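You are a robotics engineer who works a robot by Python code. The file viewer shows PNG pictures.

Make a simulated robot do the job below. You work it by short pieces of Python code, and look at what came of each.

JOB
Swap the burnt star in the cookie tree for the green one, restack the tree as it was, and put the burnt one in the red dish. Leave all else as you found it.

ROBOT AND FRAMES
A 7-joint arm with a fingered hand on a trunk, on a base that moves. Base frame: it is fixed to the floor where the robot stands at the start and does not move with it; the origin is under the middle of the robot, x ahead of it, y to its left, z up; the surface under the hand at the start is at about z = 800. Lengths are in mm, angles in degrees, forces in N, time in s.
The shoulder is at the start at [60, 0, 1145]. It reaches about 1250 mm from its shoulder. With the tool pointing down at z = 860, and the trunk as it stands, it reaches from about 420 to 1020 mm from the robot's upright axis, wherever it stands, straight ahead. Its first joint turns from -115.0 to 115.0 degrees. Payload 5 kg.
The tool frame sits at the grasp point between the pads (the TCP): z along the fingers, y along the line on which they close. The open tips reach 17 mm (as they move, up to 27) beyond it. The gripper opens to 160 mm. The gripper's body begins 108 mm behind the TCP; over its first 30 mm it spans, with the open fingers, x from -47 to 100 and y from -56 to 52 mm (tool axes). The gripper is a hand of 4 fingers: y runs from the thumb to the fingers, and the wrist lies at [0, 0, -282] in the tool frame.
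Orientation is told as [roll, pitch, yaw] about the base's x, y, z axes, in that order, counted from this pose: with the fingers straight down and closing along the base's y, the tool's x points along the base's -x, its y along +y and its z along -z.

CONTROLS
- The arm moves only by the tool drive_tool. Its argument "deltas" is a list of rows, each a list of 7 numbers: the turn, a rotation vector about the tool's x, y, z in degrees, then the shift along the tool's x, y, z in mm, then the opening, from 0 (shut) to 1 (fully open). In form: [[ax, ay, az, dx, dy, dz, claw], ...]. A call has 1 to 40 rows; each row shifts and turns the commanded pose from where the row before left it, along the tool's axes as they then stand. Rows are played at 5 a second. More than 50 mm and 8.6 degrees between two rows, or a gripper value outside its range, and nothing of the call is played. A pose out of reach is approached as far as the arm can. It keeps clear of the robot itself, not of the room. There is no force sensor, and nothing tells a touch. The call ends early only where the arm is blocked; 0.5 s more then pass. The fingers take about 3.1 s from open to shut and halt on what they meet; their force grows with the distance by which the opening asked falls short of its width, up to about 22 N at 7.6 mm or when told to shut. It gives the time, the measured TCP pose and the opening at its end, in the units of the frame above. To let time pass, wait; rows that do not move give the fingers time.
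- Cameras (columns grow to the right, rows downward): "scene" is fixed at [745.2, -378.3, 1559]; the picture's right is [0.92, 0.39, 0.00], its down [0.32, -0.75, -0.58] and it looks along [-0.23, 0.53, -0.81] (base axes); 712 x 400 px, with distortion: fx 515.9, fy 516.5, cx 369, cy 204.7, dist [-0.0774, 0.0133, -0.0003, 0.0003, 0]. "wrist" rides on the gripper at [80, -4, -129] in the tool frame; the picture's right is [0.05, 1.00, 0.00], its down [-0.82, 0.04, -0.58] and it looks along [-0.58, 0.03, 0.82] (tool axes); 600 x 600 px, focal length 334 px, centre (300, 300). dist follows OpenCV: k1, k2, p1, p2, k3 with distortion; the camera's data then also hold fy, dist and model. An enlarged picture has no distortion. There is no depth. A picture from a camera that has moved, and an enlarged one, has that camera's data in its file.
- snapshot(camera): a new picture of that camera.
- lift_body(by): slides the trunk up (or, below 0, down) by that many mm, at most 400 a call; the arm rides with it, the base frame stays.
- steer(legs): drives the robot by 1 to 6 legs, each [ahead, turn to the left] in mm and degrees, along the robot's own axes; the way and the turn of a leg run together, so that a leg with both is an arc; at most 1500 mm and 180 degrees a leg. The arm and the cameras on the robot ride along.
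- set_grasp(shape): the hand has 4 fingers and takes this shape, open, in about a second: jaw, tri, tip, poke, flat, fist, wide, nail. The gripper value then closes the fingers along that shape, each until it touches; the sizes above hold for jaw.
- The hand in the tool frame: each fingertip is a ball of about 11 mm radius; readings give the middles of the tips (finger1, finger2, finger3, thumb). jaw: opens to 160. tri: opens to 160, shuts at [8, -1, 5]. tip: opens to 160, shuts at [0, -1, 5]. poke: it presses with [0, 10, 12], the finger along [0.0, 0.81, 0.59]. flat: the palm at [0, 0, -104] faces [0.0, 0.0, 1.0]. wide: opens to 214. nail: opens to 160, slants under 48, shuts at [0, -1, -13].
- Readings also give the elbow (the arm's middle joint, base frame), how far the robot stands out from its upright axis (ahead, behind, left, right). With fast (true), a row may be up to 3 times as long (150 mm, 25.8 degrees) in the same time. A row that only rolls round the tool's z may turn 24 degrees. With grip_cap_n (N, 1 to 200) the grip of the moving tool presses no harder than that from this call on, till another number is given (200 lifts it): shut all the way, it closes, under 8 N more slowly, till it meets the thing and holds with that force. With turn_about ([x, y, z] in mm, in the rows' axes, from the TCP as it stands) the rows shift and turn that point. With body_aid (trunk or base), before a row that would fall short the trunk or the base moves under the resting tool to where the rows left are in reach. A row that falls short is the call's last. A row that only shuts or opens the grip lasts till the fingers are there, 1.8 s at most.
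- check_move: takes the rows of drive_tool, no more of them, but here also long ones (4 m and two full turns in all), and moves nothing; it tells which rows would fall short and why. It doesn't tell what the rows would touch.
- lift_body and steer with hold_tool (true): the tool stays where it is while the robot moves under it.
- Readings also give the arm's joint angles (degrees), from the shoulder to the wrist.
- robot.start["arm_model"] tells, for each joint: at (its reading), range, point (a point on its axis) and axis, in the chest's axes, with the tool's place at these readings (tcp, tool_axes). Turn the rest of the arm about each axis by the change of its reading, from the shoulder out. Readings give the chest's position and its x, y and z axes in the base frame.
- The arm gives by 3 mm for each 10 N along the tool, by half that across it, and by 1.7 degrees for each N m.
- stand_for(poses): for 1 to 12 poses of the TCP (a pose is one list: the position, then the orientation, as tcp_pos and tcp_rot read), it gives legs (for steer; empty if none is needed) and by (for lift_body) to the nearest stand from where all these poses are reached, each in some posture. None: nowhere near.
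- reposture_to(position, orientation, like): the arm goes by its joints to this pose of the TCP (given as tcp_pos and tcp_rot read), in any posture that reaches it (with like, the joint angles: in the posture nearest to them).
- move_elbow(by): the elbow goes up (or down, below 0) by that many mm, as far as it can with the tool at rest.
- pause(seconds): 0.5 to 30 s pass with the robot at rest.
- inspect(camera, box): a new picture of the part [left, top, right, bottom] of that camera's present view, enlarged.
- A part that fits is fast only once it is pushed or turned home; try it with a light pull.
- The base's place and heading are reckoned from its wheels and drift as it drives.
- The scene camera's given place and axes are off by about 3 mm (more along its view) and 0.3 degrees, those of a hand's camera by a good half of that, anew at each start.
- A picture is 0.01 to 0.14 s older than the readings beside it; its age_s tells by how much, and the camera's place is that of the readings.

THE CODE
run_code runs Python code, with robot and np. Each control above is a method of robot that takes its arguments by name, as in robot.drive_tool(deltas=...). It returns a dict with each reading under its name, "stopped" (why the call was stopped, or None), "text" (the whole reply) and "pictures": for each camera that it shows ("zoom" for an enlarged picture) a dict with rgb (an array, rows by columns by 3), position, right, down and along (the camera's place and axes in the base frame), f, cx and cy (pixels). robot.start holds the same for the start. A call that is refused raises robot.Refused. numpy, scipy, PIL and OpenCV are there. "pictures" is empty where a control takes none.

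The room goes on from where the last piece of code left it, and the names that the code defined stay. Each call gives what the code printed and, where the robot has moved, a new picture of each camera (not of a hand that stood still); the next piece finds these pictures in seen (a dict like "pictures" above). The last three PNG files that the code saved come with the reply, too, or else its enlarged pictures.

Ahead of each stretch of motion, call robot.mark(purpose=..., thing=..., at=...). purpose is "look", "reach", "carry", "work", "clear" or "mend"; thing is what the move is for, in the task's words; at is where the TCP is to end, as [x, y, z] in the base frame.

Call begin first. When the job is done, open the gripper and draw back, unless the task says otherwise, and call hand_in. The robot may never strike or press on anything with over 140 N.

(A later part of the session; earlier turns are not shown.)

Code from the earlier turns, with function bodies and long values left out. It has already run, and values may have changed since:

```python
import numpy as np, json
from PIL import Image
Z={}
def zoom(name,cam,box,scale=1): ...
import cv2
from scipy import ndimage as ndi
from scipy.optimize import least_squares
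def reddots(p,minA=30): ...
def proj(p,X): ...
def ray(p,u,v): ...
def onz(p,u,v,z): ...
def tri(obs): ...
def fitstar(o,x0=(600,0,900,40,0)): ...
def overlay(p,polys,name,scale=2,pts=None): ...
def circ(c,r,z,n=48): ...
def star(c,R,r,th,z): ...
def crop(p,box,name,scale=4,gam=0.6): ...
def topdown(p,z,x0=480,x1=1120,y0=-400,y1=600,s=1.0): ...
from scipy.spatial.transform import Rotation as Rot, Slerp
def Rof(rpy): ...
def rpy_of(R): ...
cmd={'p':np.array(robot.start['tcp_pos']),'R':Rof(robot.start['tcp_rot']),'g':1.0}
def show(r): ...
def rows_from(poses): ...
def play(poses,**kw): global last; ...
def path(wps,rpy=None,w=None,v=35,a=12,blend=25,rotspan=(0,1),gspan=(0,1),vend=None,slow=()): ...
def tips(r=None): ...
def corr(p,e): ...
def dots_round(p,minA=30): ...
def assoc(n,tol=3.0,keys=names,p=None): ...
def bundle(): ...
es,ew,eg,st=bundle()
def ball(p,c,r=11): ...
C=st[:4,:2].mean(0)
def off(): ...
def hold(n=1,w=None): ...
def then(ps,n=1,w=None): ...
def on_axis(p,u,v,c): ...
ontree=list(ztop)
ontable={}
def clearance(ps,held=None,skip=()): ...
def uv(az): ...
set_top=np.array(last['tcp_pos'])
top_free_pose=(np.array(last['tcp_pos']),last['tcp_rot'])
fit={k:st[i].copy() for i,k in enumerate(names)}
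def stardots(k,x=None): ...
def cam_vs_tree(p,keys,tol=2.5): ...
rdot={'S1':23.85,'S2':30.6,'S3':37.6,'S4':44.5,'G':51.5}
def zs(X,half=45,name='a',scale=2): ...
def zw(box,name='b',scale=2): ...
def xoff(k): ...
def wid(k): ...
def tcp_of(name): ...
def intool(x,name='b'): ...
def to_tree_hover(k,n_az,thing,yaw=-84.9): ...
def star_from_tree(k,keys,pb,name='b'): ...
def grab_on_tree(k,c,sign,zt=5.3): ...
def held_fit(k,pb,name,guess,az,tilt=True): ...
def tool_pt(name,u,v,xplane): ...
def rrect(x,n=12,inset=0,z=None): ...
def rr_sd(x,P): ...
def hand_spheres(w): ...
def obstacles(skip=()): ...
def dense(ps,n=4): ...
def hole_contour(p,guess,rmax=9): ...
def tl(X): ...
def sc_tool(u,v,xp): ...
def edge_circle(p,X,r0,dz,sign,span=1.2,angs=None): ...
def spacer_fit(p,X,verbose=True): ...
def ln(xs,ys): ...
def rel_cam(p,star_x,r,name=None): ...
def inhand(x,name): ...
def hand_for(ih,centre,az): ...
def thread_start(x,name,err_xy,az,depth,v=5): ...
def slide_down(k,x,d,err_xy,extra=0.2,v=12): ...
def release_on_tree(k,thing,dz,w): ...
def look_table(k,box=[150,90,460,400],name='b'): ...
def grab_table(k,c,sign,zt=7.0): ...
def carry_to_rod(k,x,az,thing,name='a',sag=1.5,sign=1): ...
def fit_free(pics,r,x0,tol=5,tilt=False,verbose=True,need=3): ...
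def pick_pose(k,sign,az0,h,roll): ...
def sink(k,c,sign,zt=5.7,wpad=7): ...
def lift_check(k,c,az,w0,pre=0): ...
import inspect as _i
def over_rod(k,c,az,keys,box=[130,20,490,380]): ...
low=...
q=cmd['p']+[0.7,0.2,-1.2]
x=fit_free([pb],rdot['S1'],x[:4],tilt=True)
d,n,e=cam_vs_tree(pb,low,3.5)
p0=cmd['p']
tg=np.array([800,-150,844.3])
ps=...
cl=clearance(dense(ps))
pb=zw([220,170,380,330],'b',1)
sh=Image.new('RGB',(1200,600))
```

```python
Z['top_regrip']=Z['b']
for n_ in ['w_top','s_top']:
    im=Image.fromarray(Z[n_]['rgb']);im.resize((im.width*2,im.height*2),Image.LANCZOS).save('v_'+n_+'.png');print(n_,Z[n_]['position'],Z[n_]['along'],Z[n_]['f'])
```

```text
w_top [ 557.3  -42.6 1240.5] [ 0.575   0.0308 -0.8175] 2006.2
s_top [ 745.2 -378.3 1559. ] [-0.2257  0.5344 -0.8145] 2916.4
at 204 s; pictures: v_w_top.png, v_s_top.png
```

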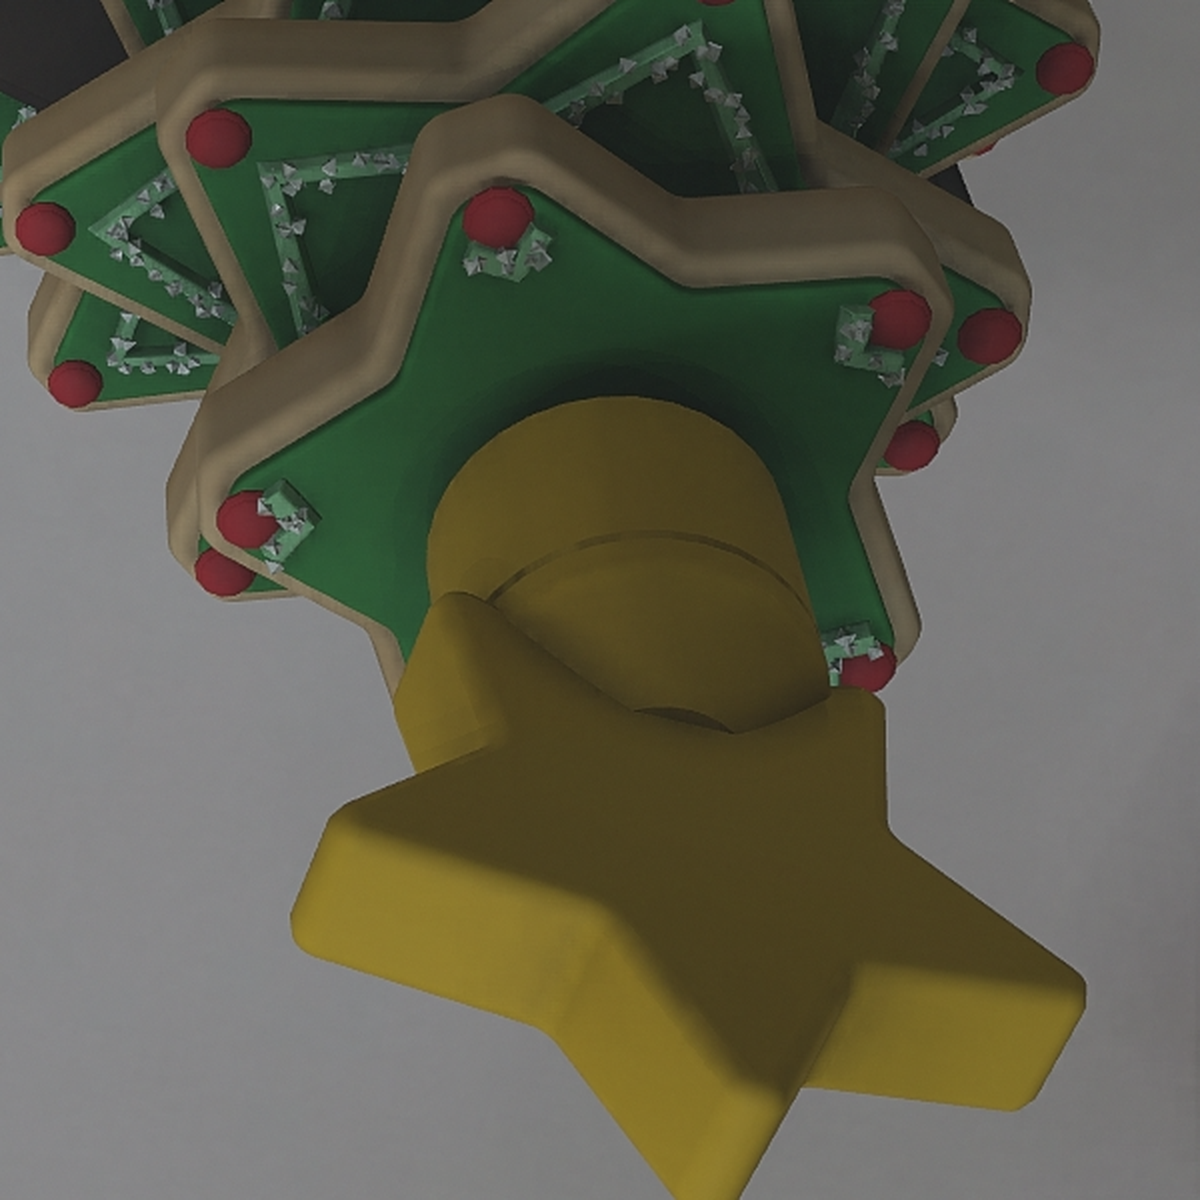

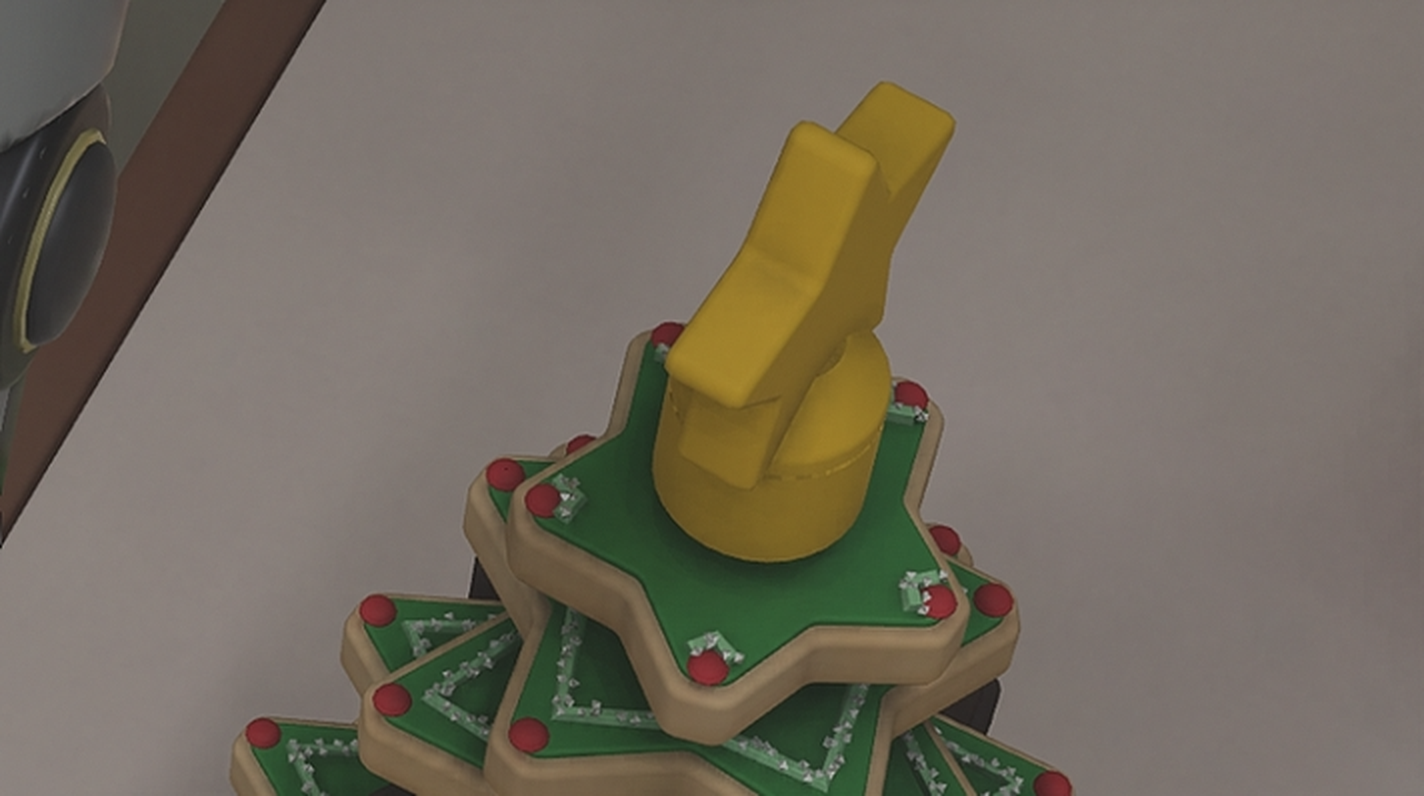

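```python
from scipy.spatial import ConvexHull
def ymask(p):
    a=ndi.gaussian_filter(p['rgb'].astype(float),(0.7,0.7,0));r,g,b=a[...,0],a[...,1],a[...,2]
    m=(b<0.5*g)&(r>g*1.02)&(r<1.45*g)&(r>30)
    m=ndi.binary_opening(m,iterations=2);l,n=ndi.label(m);i=1+np.argmax(ndi.sum(m,l,range(1,n+1)));return ndi.binary_fill_holes(l==i)
def ycont(p,step=3):
    m=ymask(p);cs,_=cv2.findContours(m.astype(np.uint8),cv2.RETR_EXTERNAL,cv2.CHAIN_APPROX_NONE);c=max(cs,key=len)[:,0].astype(float)
    H,W=m.shape;c=c[(c[:,0]>2)&(c[:,0]<W-3)&(c[:,1]>2)&(c[:,1]<H-3)];return c[::step]
def top_pieces(g):
    r,hs,Ro,Ri,t,hc,rr=g;P=[(np.r_[circ([0,0],r,0,32),circ([0,0],r,hs,32)],0)]
    pt=lambda R,a:[R*np.sin(np.radians(a)),hc+R*np.cos(np.radians(a))]
    for k in range(5):
        q=[pt(0,0),pt(Ri,72*k-36),pt(Ro,72*k),pt(Ri,72*k+36)]
        P.append((np.array([[u,s*(t/2-rr),v] for u,v in q for s in(-1,1)]),rr))
    P.append((np.r_[circ([0,0],5.5,hs,12),circ([0,0],4,hc-8,12)],0))
    return P
def sdist(U,pts):
    H=U[ConvexHull(U).vertices];A=H;B=np.roll(H,-1,0);E=B-A;D=pts[:,None]-A[None]
    t=np.clip((D*E).sum(2)/(E*E).sum(1),0,1);d=np.linalg.norm(D-t[...,None]*E,axis=2).min(1)
    ins=((E[:,0]*D[...,1]-E[:,1]*D[...,0])>=0).all(1);return np.where(ins,-d,d)
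def top_R(x): return Rot.from_rotvec([x[4],x[5],0],degrees=True).as_matrix()@Rot.from_euler('z',x[3],degrees=True).as_matrix()
def top_res(p,pts,x,g):
    R=top_R(x);out=[]
    for V,rr in top_pieces(g):
        W=V@R.T+x[:3];s=p['f']/((W.mean(0)-p['position'])@p['along']);out.append((sdist(proj(p,W),pts)+0.5)/s-rr)
    return np.min(out,0)
def top_draw(p,x,g,name,pts=None):
    im=np.clip(np.array(Image.fromarray(p['rgb']).resize((p['rgb'].shape[1]*2,p['rgb'].shape[0]*2),Image.LANCZOS))*1.5,0,255).astype(np.uint8);R=top_R(x)
    for V,rr in top_pieces(g):
        U=proj(p,V@R.T+x[:3]);U=U[ConvexHull(U).vertices];cv2.polylines(im,[np.round(((U+.5)*2-.5)*16).astype(np.int32)],True,(0,255,255),1,cv2.LINE_AA,4)
    if pts is not None:
        for u,v in pts: cv2.circle(im,(int(2*u+.5),int(2*v+.5)),1,(255,0,0),-1)
    Image.fromarray(im).save(name)
pS_=corr(Z['s_top'],es);pW_=corr(Z['w_top'],ew);pF_=corr(Z['top_free'],ew)
cS,cW,cF=ycont(pS_),ycont(pW_),ycont(pF_)
def res(v):
    g=v[:7];x0=np.r_[v[7:11],0,0];x1=np.r_[v[11:15],0,0]
    return np.r_[top_res(pS_,cS,x0,g),top_res(pW_,cW,x0,g),top_res(pF_,cF,x1,g),(v[7:9]-C)*1.0,(v[13]-799.5)*0.3]
v0=np.r_[12,18,22,11,10,39,1.2,*C,1017.3,77.5,800.4,-151,800,77.5]
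s=least_squares(res,v0,loss='soft_l1',f_scale=0.2);v=s.x;print(v.round(2),np.median(abs(s.fun)),np.percentile(abs(s.fun),90))
gtop=v[:7];top0=np.r_[v[7:11],0,0]
top_draw(pS_,top0,gtop,'o1.png',cS);top_draw(pW_,top0,gtop,'o2.png',cW);top_draw(pF_,np.r_[v[11:15],0,0],gtop,'o3.png',cF)
```

```text
[   9.52   11.65   26.8    13.91    8.67   40.26   -1.91  700.42   -0.85 1012.69   76.72  799.6  -169.03  777.7    69.11] 0.49136439940266813 2.8181603501622923
at 204 s; pictures: o1.png, o2.png, o3.png
```

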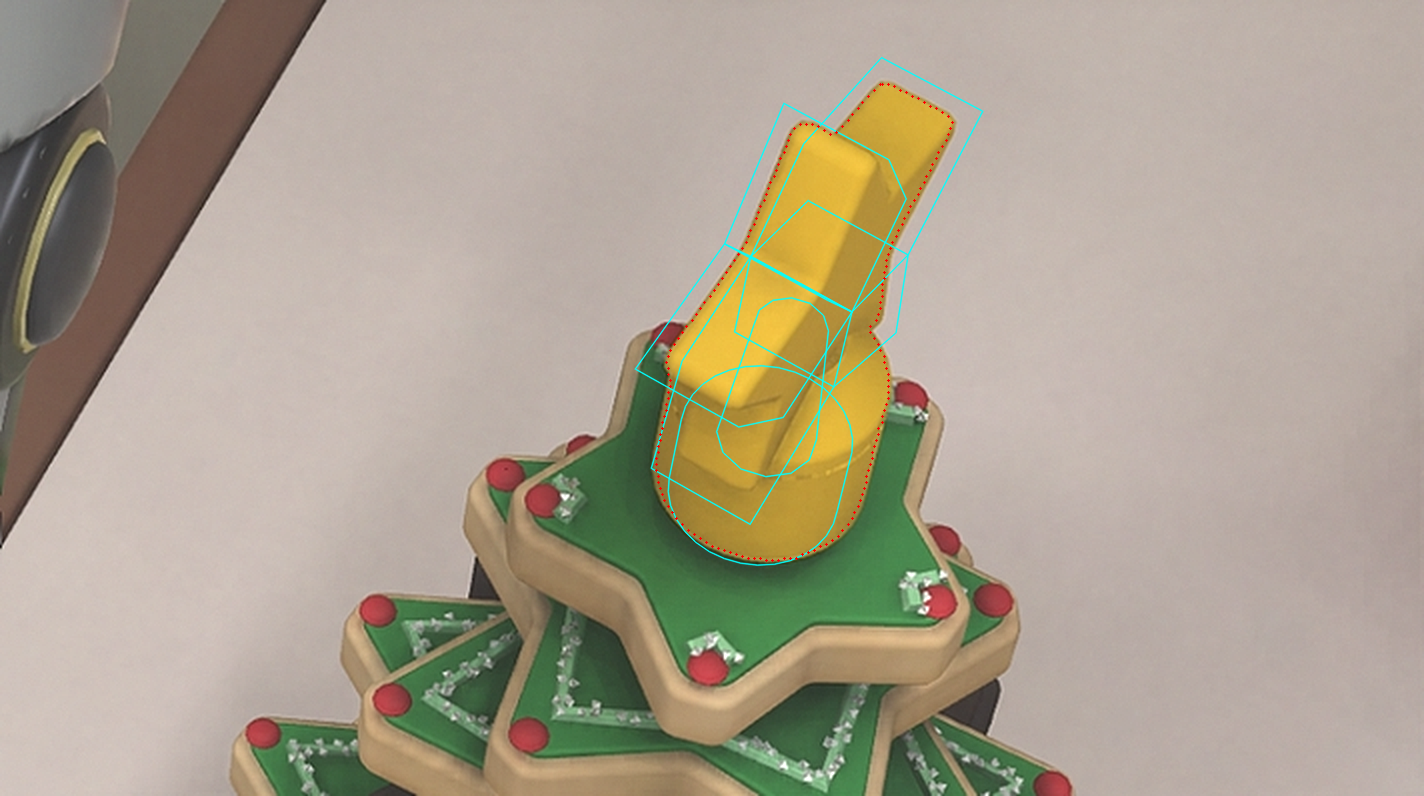

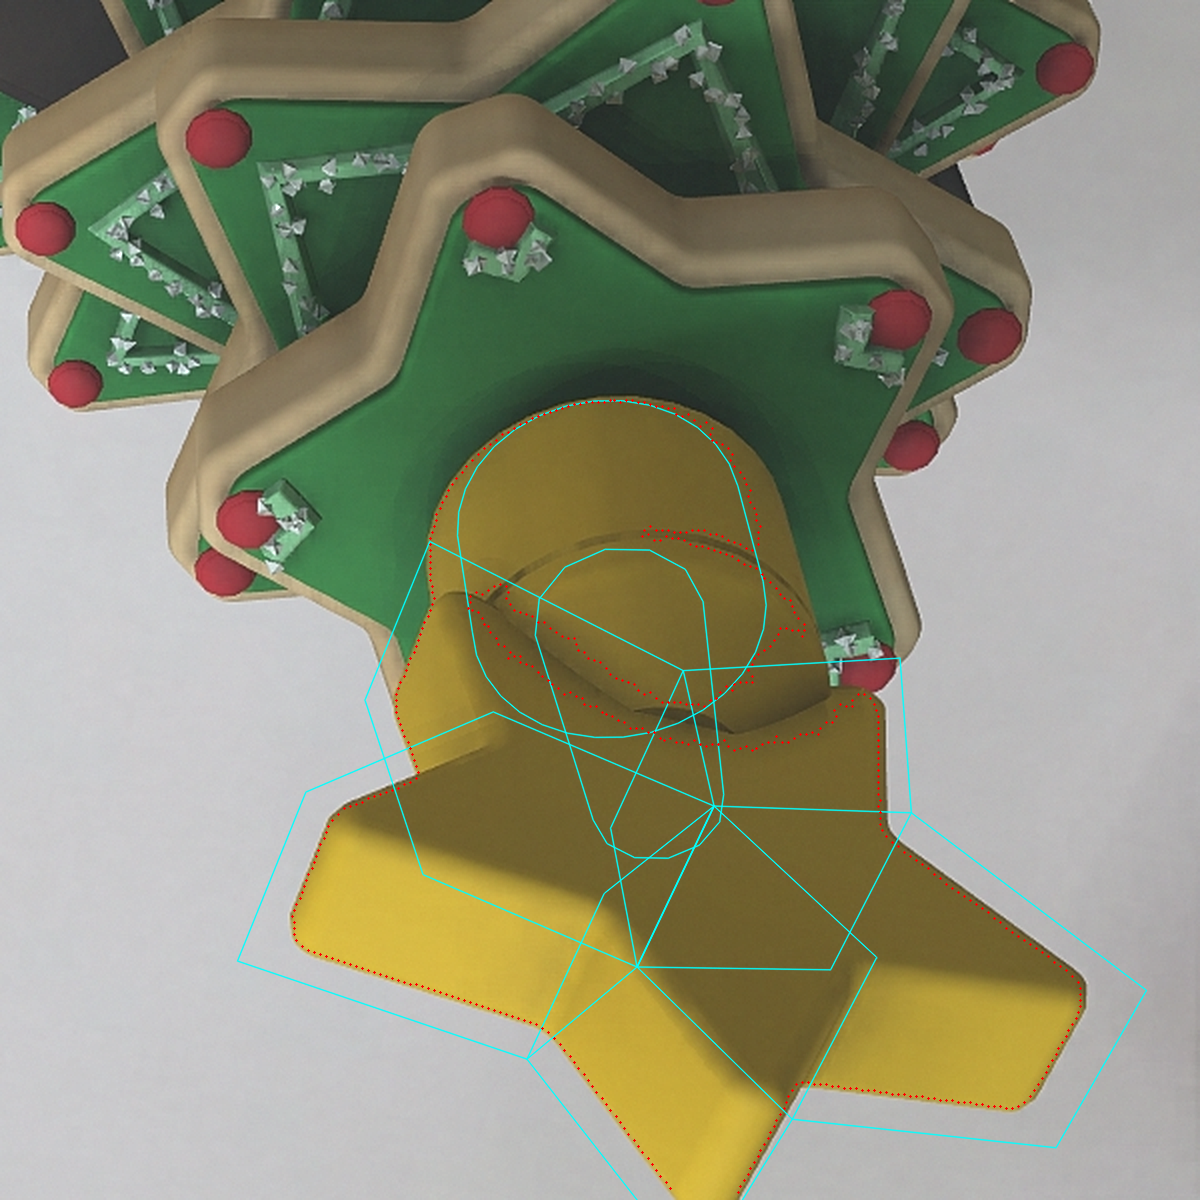

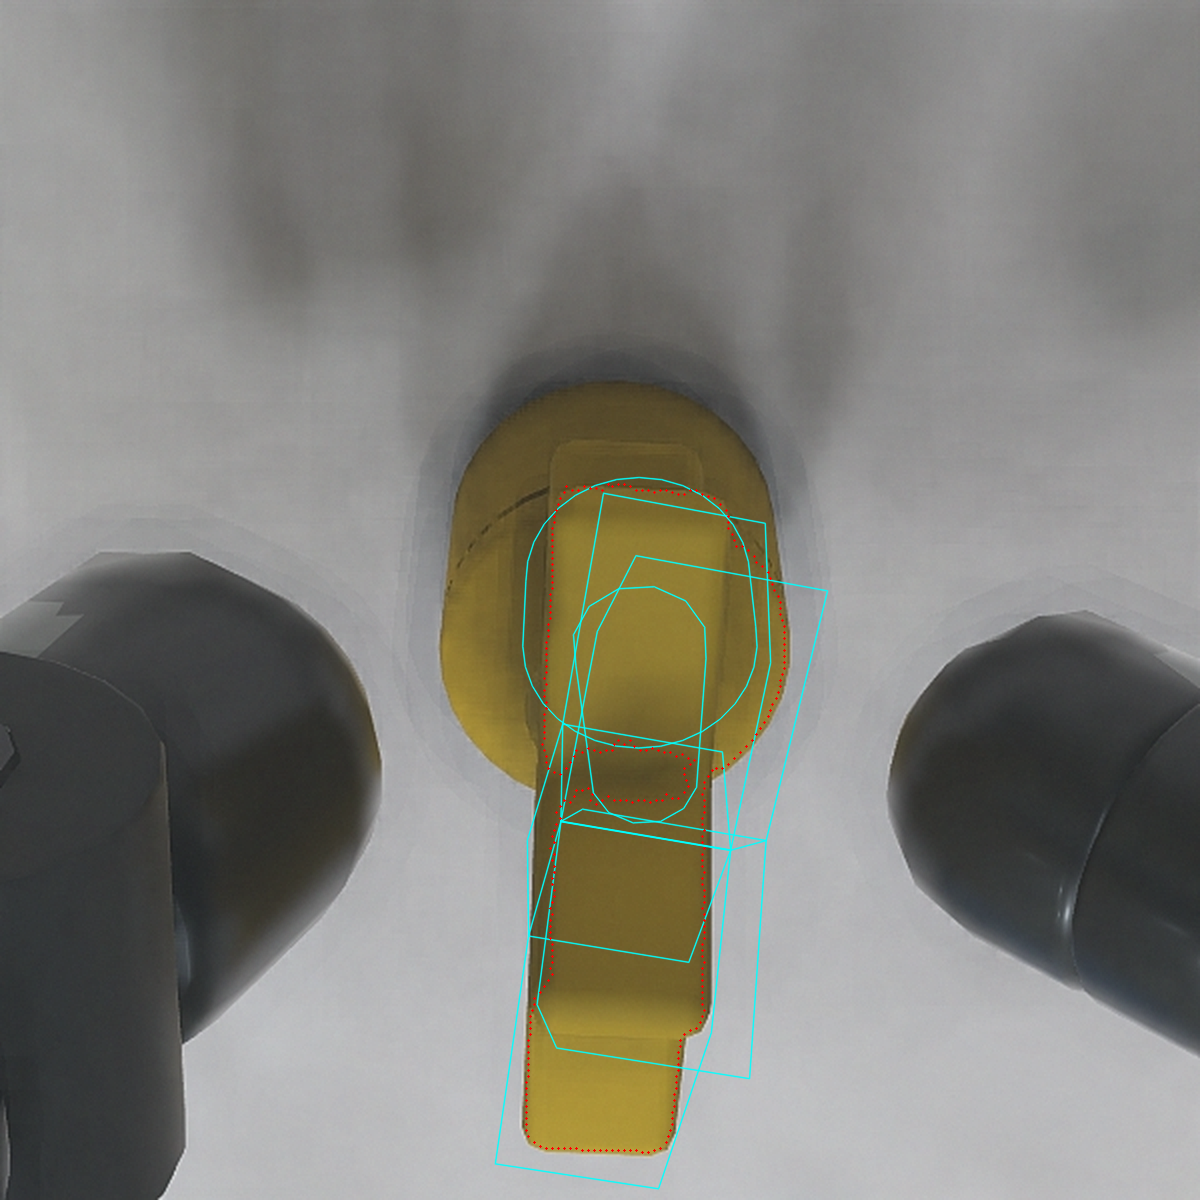

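```python
def ymask(p):
    a=ndi.gaussian_filter(p['rgb'].astype(float),(0.9,0.9,0));r,g,b=a[...,0],a[...,1],a[...,2]
    m=(b<0.66*g)&(r>g*1.0)&(r<1.4*g)&(g-b>11)
    m=ndi.binary_opening(ndi.binary_closing(m,iterations=1),iterations=2);l,n=ndi.label(m);i=1+np.argmax(ndi.sum(m,l,range(1,n+1)));return ndi.binary_fill_holes(l==i)
cS,cW,cF=ycont(pS_),ycont(pW_),ycont(pF_)
def res(v):
    g=v[:7];x0=np.r_[v[7:11],0,0];x1=np.r_[v[11:15],0,0]
    return np.r_[top_res(pS_,cS,x0,g),top_res(pW_,cW,x0,g),top_res(pF_,cF,x1,g),(v[7:9]-C)*1.0,(v[13]-799.5)*0.3,(v[6]-1.2)*2]
s=least_squares(res,v0,loss='cauchy',f_scale=0.4);s=least_squares(res,s.x,loss='cauchy',f_scale=0.15);v=s.x;print(v.round(2),np.median(abs(s.fun)),np.percentile(abs(s.fun),90))
gtop=v[:7];top0=np.r_[v[7:11],0,0];topF=np.r_[v[11:15],0,0]
top_draw(pS_,top0,gtop,'o1.png',cS);top_draw(pW_,top0,gtop,'o2.png',cW);top_draw(pF_,topF,gtop,'o3.png',cF)
```

```text
[  11.96   19.17   22.84   11.68    9.92   36.67    1.57  700.46   -0.77 1016.27   77.09  799.63 -154.93  797.96   77.68] 0.05874168424926074 0.18891857674060977
at 204 s; pictures: o1.png, o2.png, o3.png
```

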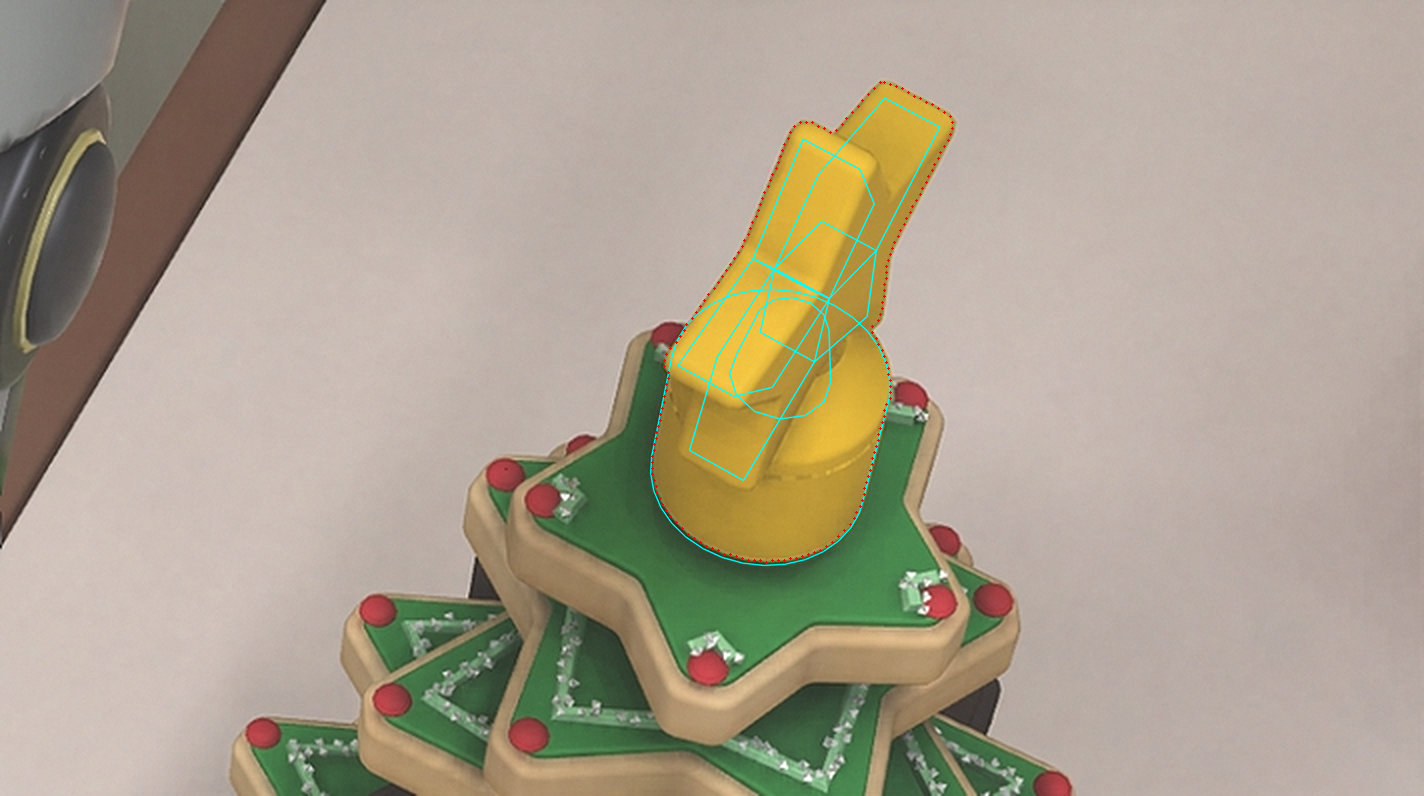

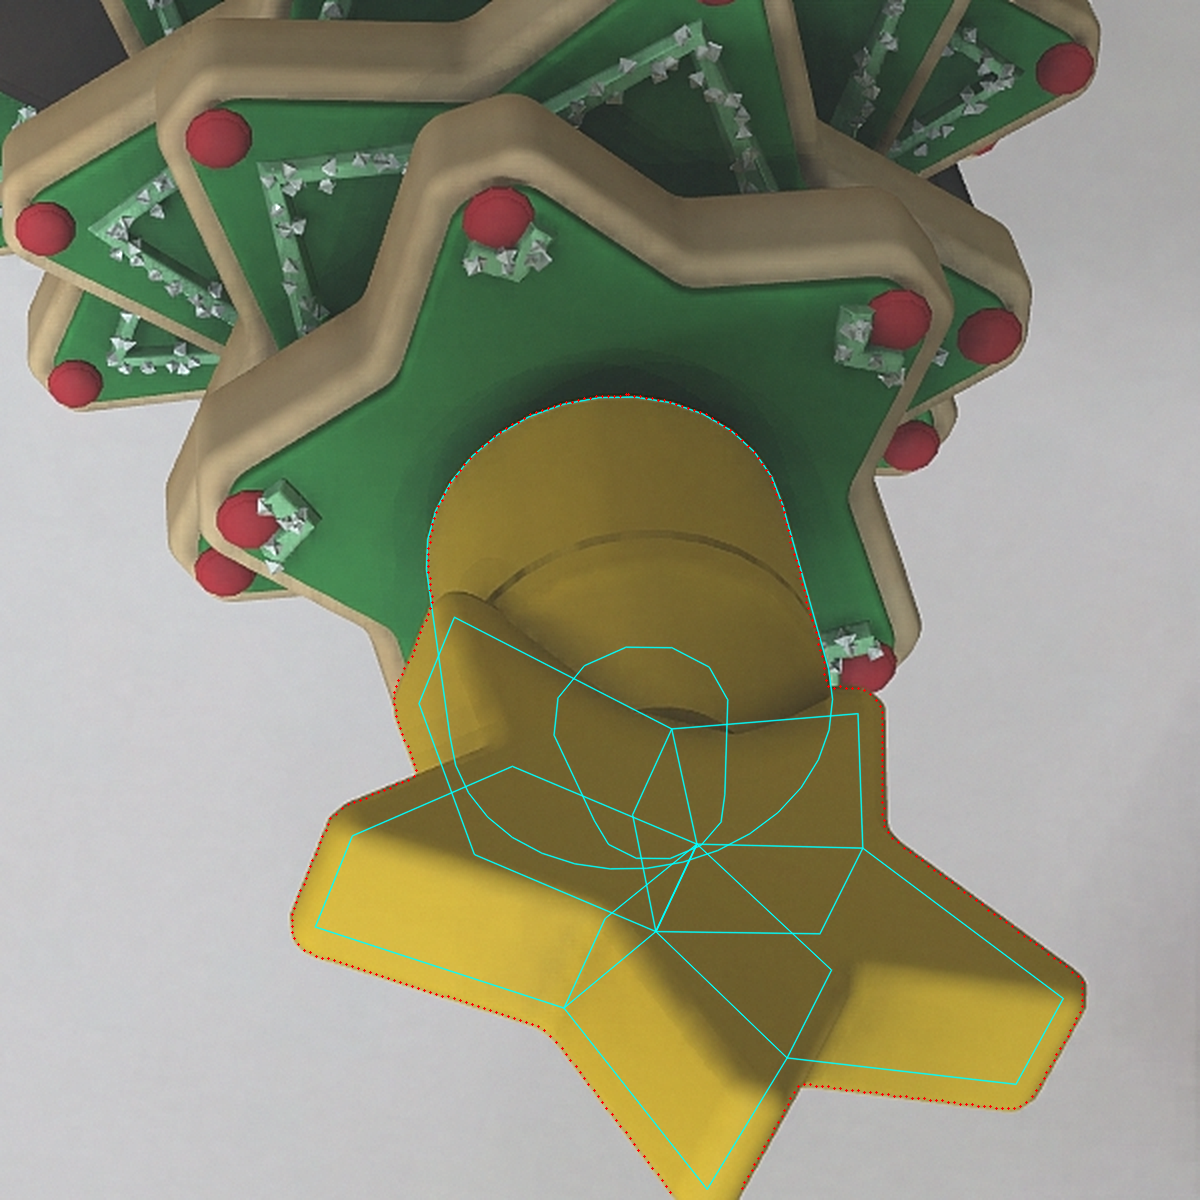

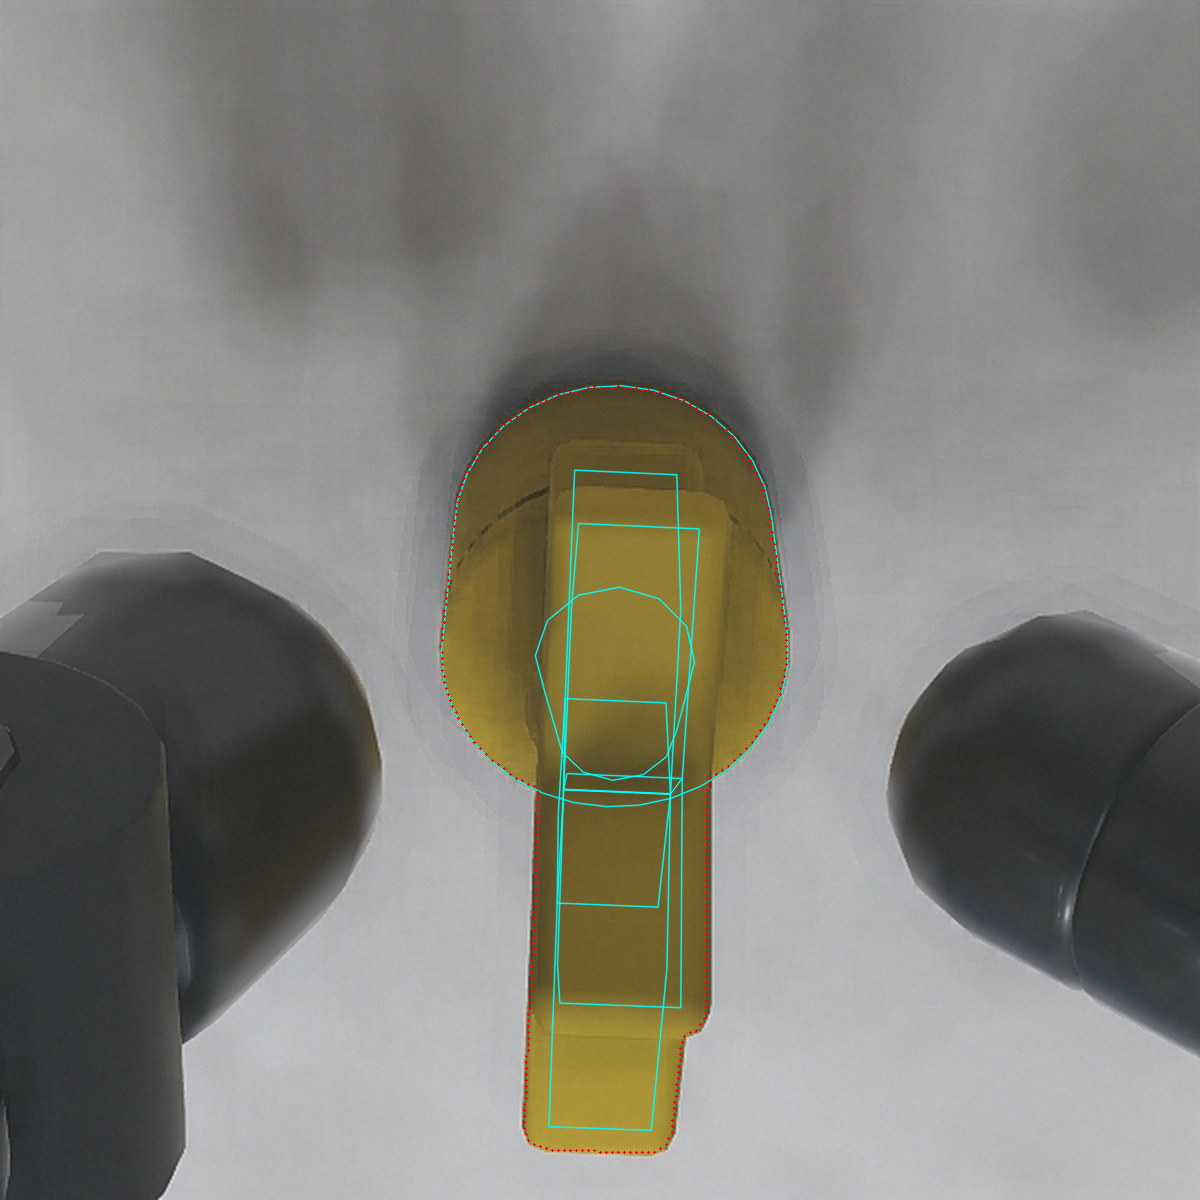

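```python
def ycont_free(p,dark=62):
    m=ymask(p);c=ycont(p,2);g=ndi.gaussian_filter(p['rgb'].astype(float),(1,1,0))
    sm=ndi.gaussian_filter(m.astype(float),3);gy,gx=np.gradient(sm);I=c[:,1].astype(int),c[:,0].astype(int)
    n=-np.stack([gx[I],gy[I]],1);n/=np.linalg.norm(n,axis=1,keepdims=True)+1e-9;o=np.clip(np.round(c+7*n).astype(int),0,[m.shape[1]-1,m.shape[0]-1])
    col=g[o[:,1],o[:,0]];finger=(col.max(1)<dark)&(col[:,1]-col[:,0]<9)
    return c[~finger]
def top_fit(pics,x0,prior=None,darks=(50,75)):
    cs=[ycont_free(p,dk) for p,dk in zip(pics,darks)]
    def r(x):
        out=[top_res(p,c,x,gtop) for p,c in zip(pics,cs)]
        return np.r_[np.concatenate(out),(x-x0)*(np.zeros(6) if prior is None else prior)]
    x=np.array(x0,float)
    for fs in (1.0,0.3,0.12): s=least_squares(r,x,loss='cauchy',f_scale=fs);x=s.x
    print('  topper',x.round(2),'res',np.median(abs(s.fun)).round(3),[len(c) for c in cs]);return x,cs
pb=zw([220,170,380,330],'b',1);t,R=tcp_of('b')
xt,cs=top_fit([pb],np.r_[t+R@[-1.5,-1,43],77.5,0,0]);print('in tool',intool(xt,'b'));top_draw(pb,xt,gtop,'o1.png',cs[0])
print('free ref in tool',intool(topF,'top_free'))
pr=corr(Z['top_in_hand_w'],ew);t,R=tcp_of('top_in_hand_w');xr,cr=top_fit([pr],np.r_[t+R@[-1.5,-1,45],77.5,0,0]);print('ref in tool',intool(xr,'top_in_hand_w'));top_draw(pr,xr,gtop,'o2.png',cr[0])
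```

```text
topper [ 798.25 -153.87  799.09   77.64    1.02    2.1 ] res 0.043 [268]
in tool [-2.23 -3.41 42.33]
free ref in tool [-1.97 -1.48 43.72]
  topper [ 699.06   -1.74 1047.94   77.41    1.2     1.6 ] res 0.036 [187]
ref in tool [-1.97 -2.34 46.85]
at 204 s; pictures: b.png, o1.png, o2.png
```

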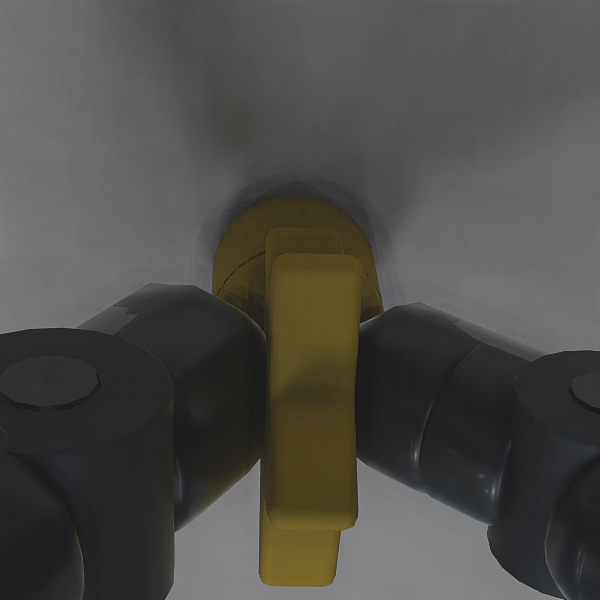

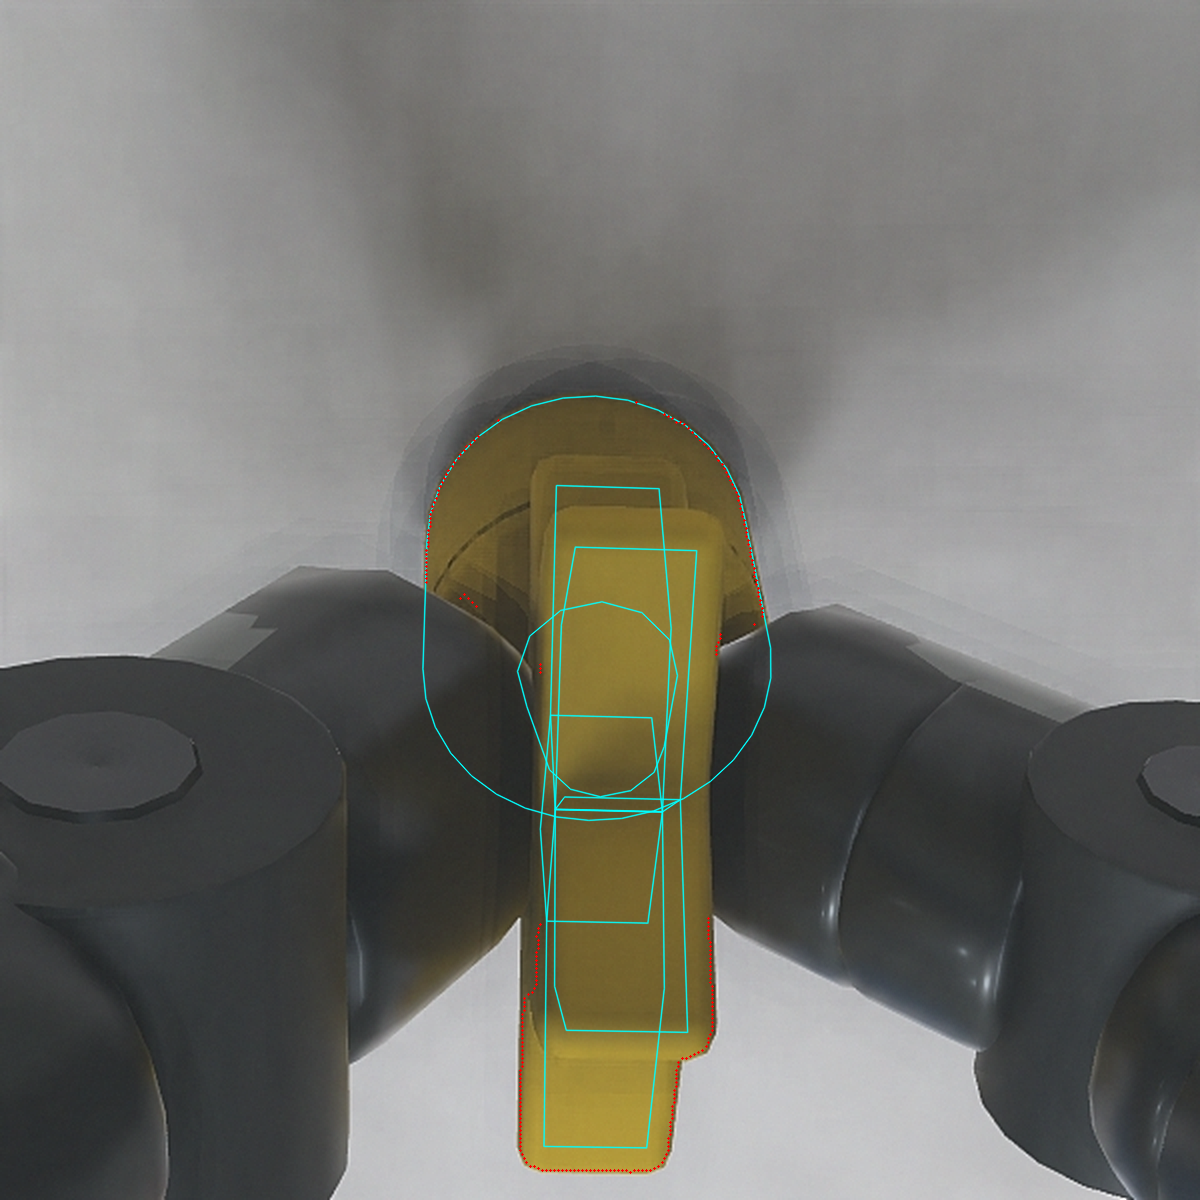

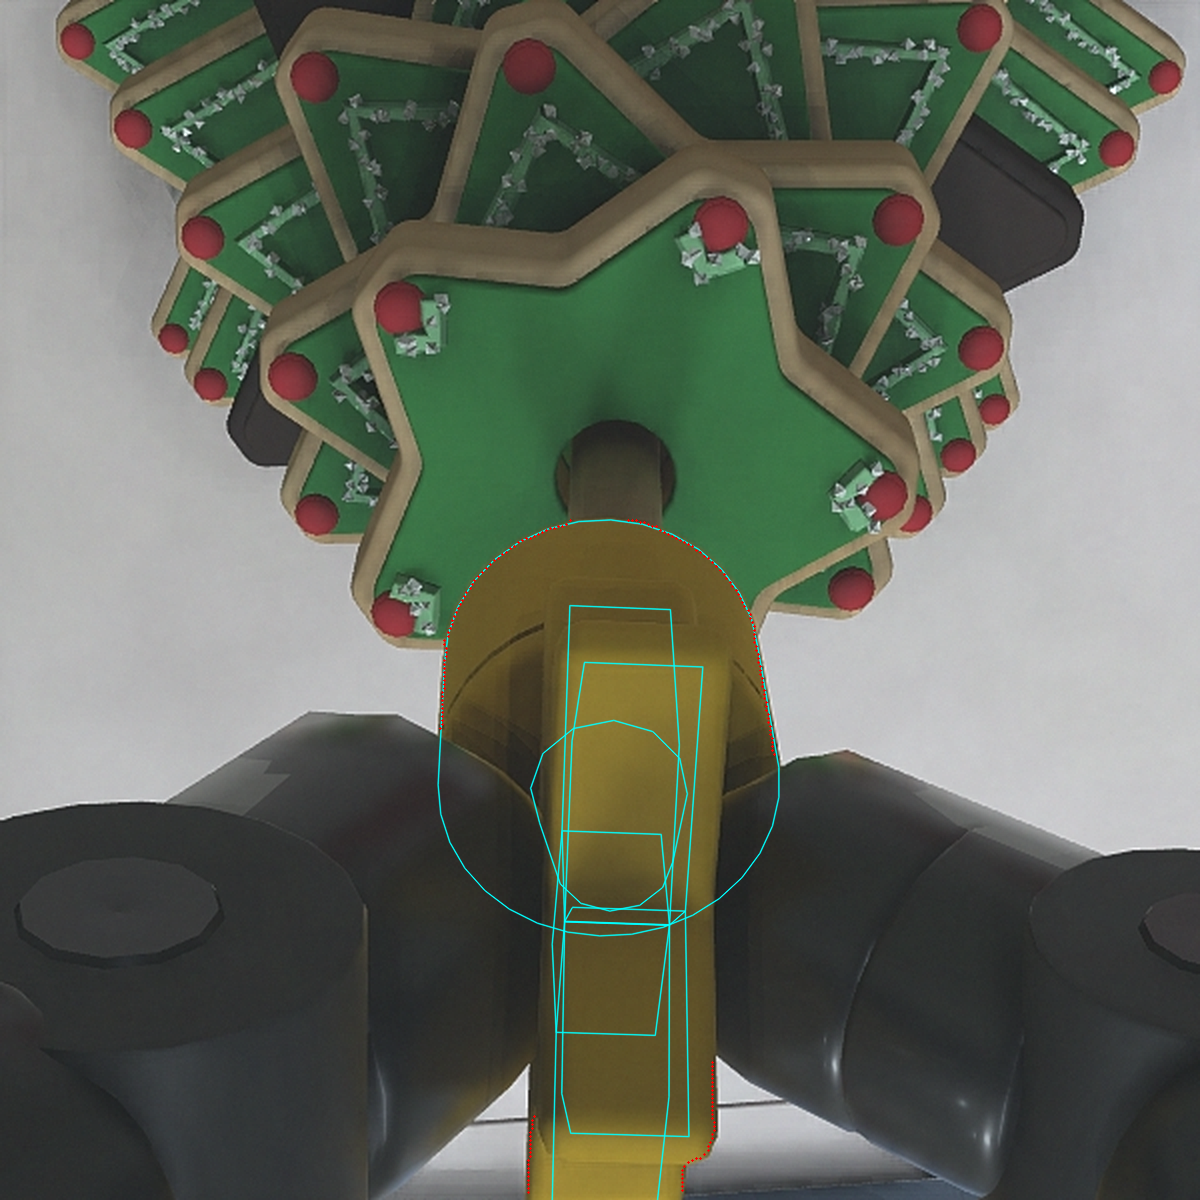

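```python
xt2=xt.copy();xt2[4]*=0.5
ih=inhand(xt2,'b');tg,Q=hand_for(ih,[C[0]-0.7,C[1]+0.8,1041],77.1);print(tg.round(1),rpy_of(Q).round(2))
del ontable['top'];p0=cmd['p']
ps=path([[p0[0],p0[1],1103],[tg[0],tg[1],1103],tg],rpy=rpy_of(Q),v=42,a=10,blend=[100,20],rotspan=(0.2,0.85),slow=[(0,10,6)])
cl=clearance(dense(ps),held=([-2,-3,43],24,8));print(len(ps),cl)
assert min(v[0] for v in cl.values())>=8
robot.mark(purpose='carry',thing='tree topper',at=[tg[0],tg[1],1060])
play(ps)
def top_over_rod(x0=None):
    pb=zw([190,70,410,335],'b',1.5);t,R=tcp_of('b')
    xw,cs=top_fit([pb],np.r_[t+R@ih[0],77.1,0,0] if x0 is None else x0);d,n,e=cam_vs_tree(pb,['S1']+low,3.5)
    print('  wrist: in tool',intool(xw,'b'),'tree',d,n,e,'socket bottom',(xw[:3]-d).round(2))
    pa=zs([700,0,1035],40,'a');ds,n2,e2=cam_vs_tree(pa,['S1']+low,3.5);print('  scene tree',ds,n2,e2)
    qb=dict(pb);qb['position']=pb['position']-d;qa=dict(pa);qa['position']=pa['position']-ds
    x2,cs=top_fit([qb,qa],xw-np.r_[d,0,0,0]);print('  both: rod minus socket',(C-x2[:2]).round(2),'bottom z',x2[2].round(2),'(was %.2f)'%top0[2])
    top_draw(qb,x2,gtop,'o1.png',cs[0]);top_draw(qa,x2,gtop,'o2.png',cs[1]);return x2,xw,d
x2,xw,d=top_over_rod()
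```

```text
[ 702.     2.1 1083.4] [   2.39   -0.41 -102.83]
16 {'rod': (9, 63), 'S1': (26, 63)}
t 208.1 pos [701.7, 1.3, 1082.0] rot [2.2, -0.3, -102.6] w 8.2 stopped None
 tips [[29.6, 94.8, 4.8], [-0.4, 11.0, 6.1], [-30.3, 94.2, 4.9], [-0.2, -17.0, 2.8]] q [-0.6, 22.2, -0.1, 102.5, -1.1, 53.2, 13.8] | cmd [ 702.     2.1 1083.4] [   2.4   -0.4 -102.8]
  topper [ 702.06   -0.89 1038.75   77.67    0.98    0.25] res 0.081 [169]
  wrist: in tool [-2.14 -3.61 42.75] tree [ 1.19 -0.16  0.8 ] 27 0.13 socket bottom [ 700.87   -0.73 1037.95]
  scene tree [ 0.21 -0.29  0.5 ] 11 0.22
  topper [ 700.89    0.36 1040.19   78.02   -0.51    0.45] res 0.137 [169, 160]
  both: rod minus socket [-0.32 -1.18] bottom z 1040.19 (was 1016.27)
at 208 s; pictures: scene, wrist, a.png, o1.png, o2.png
```

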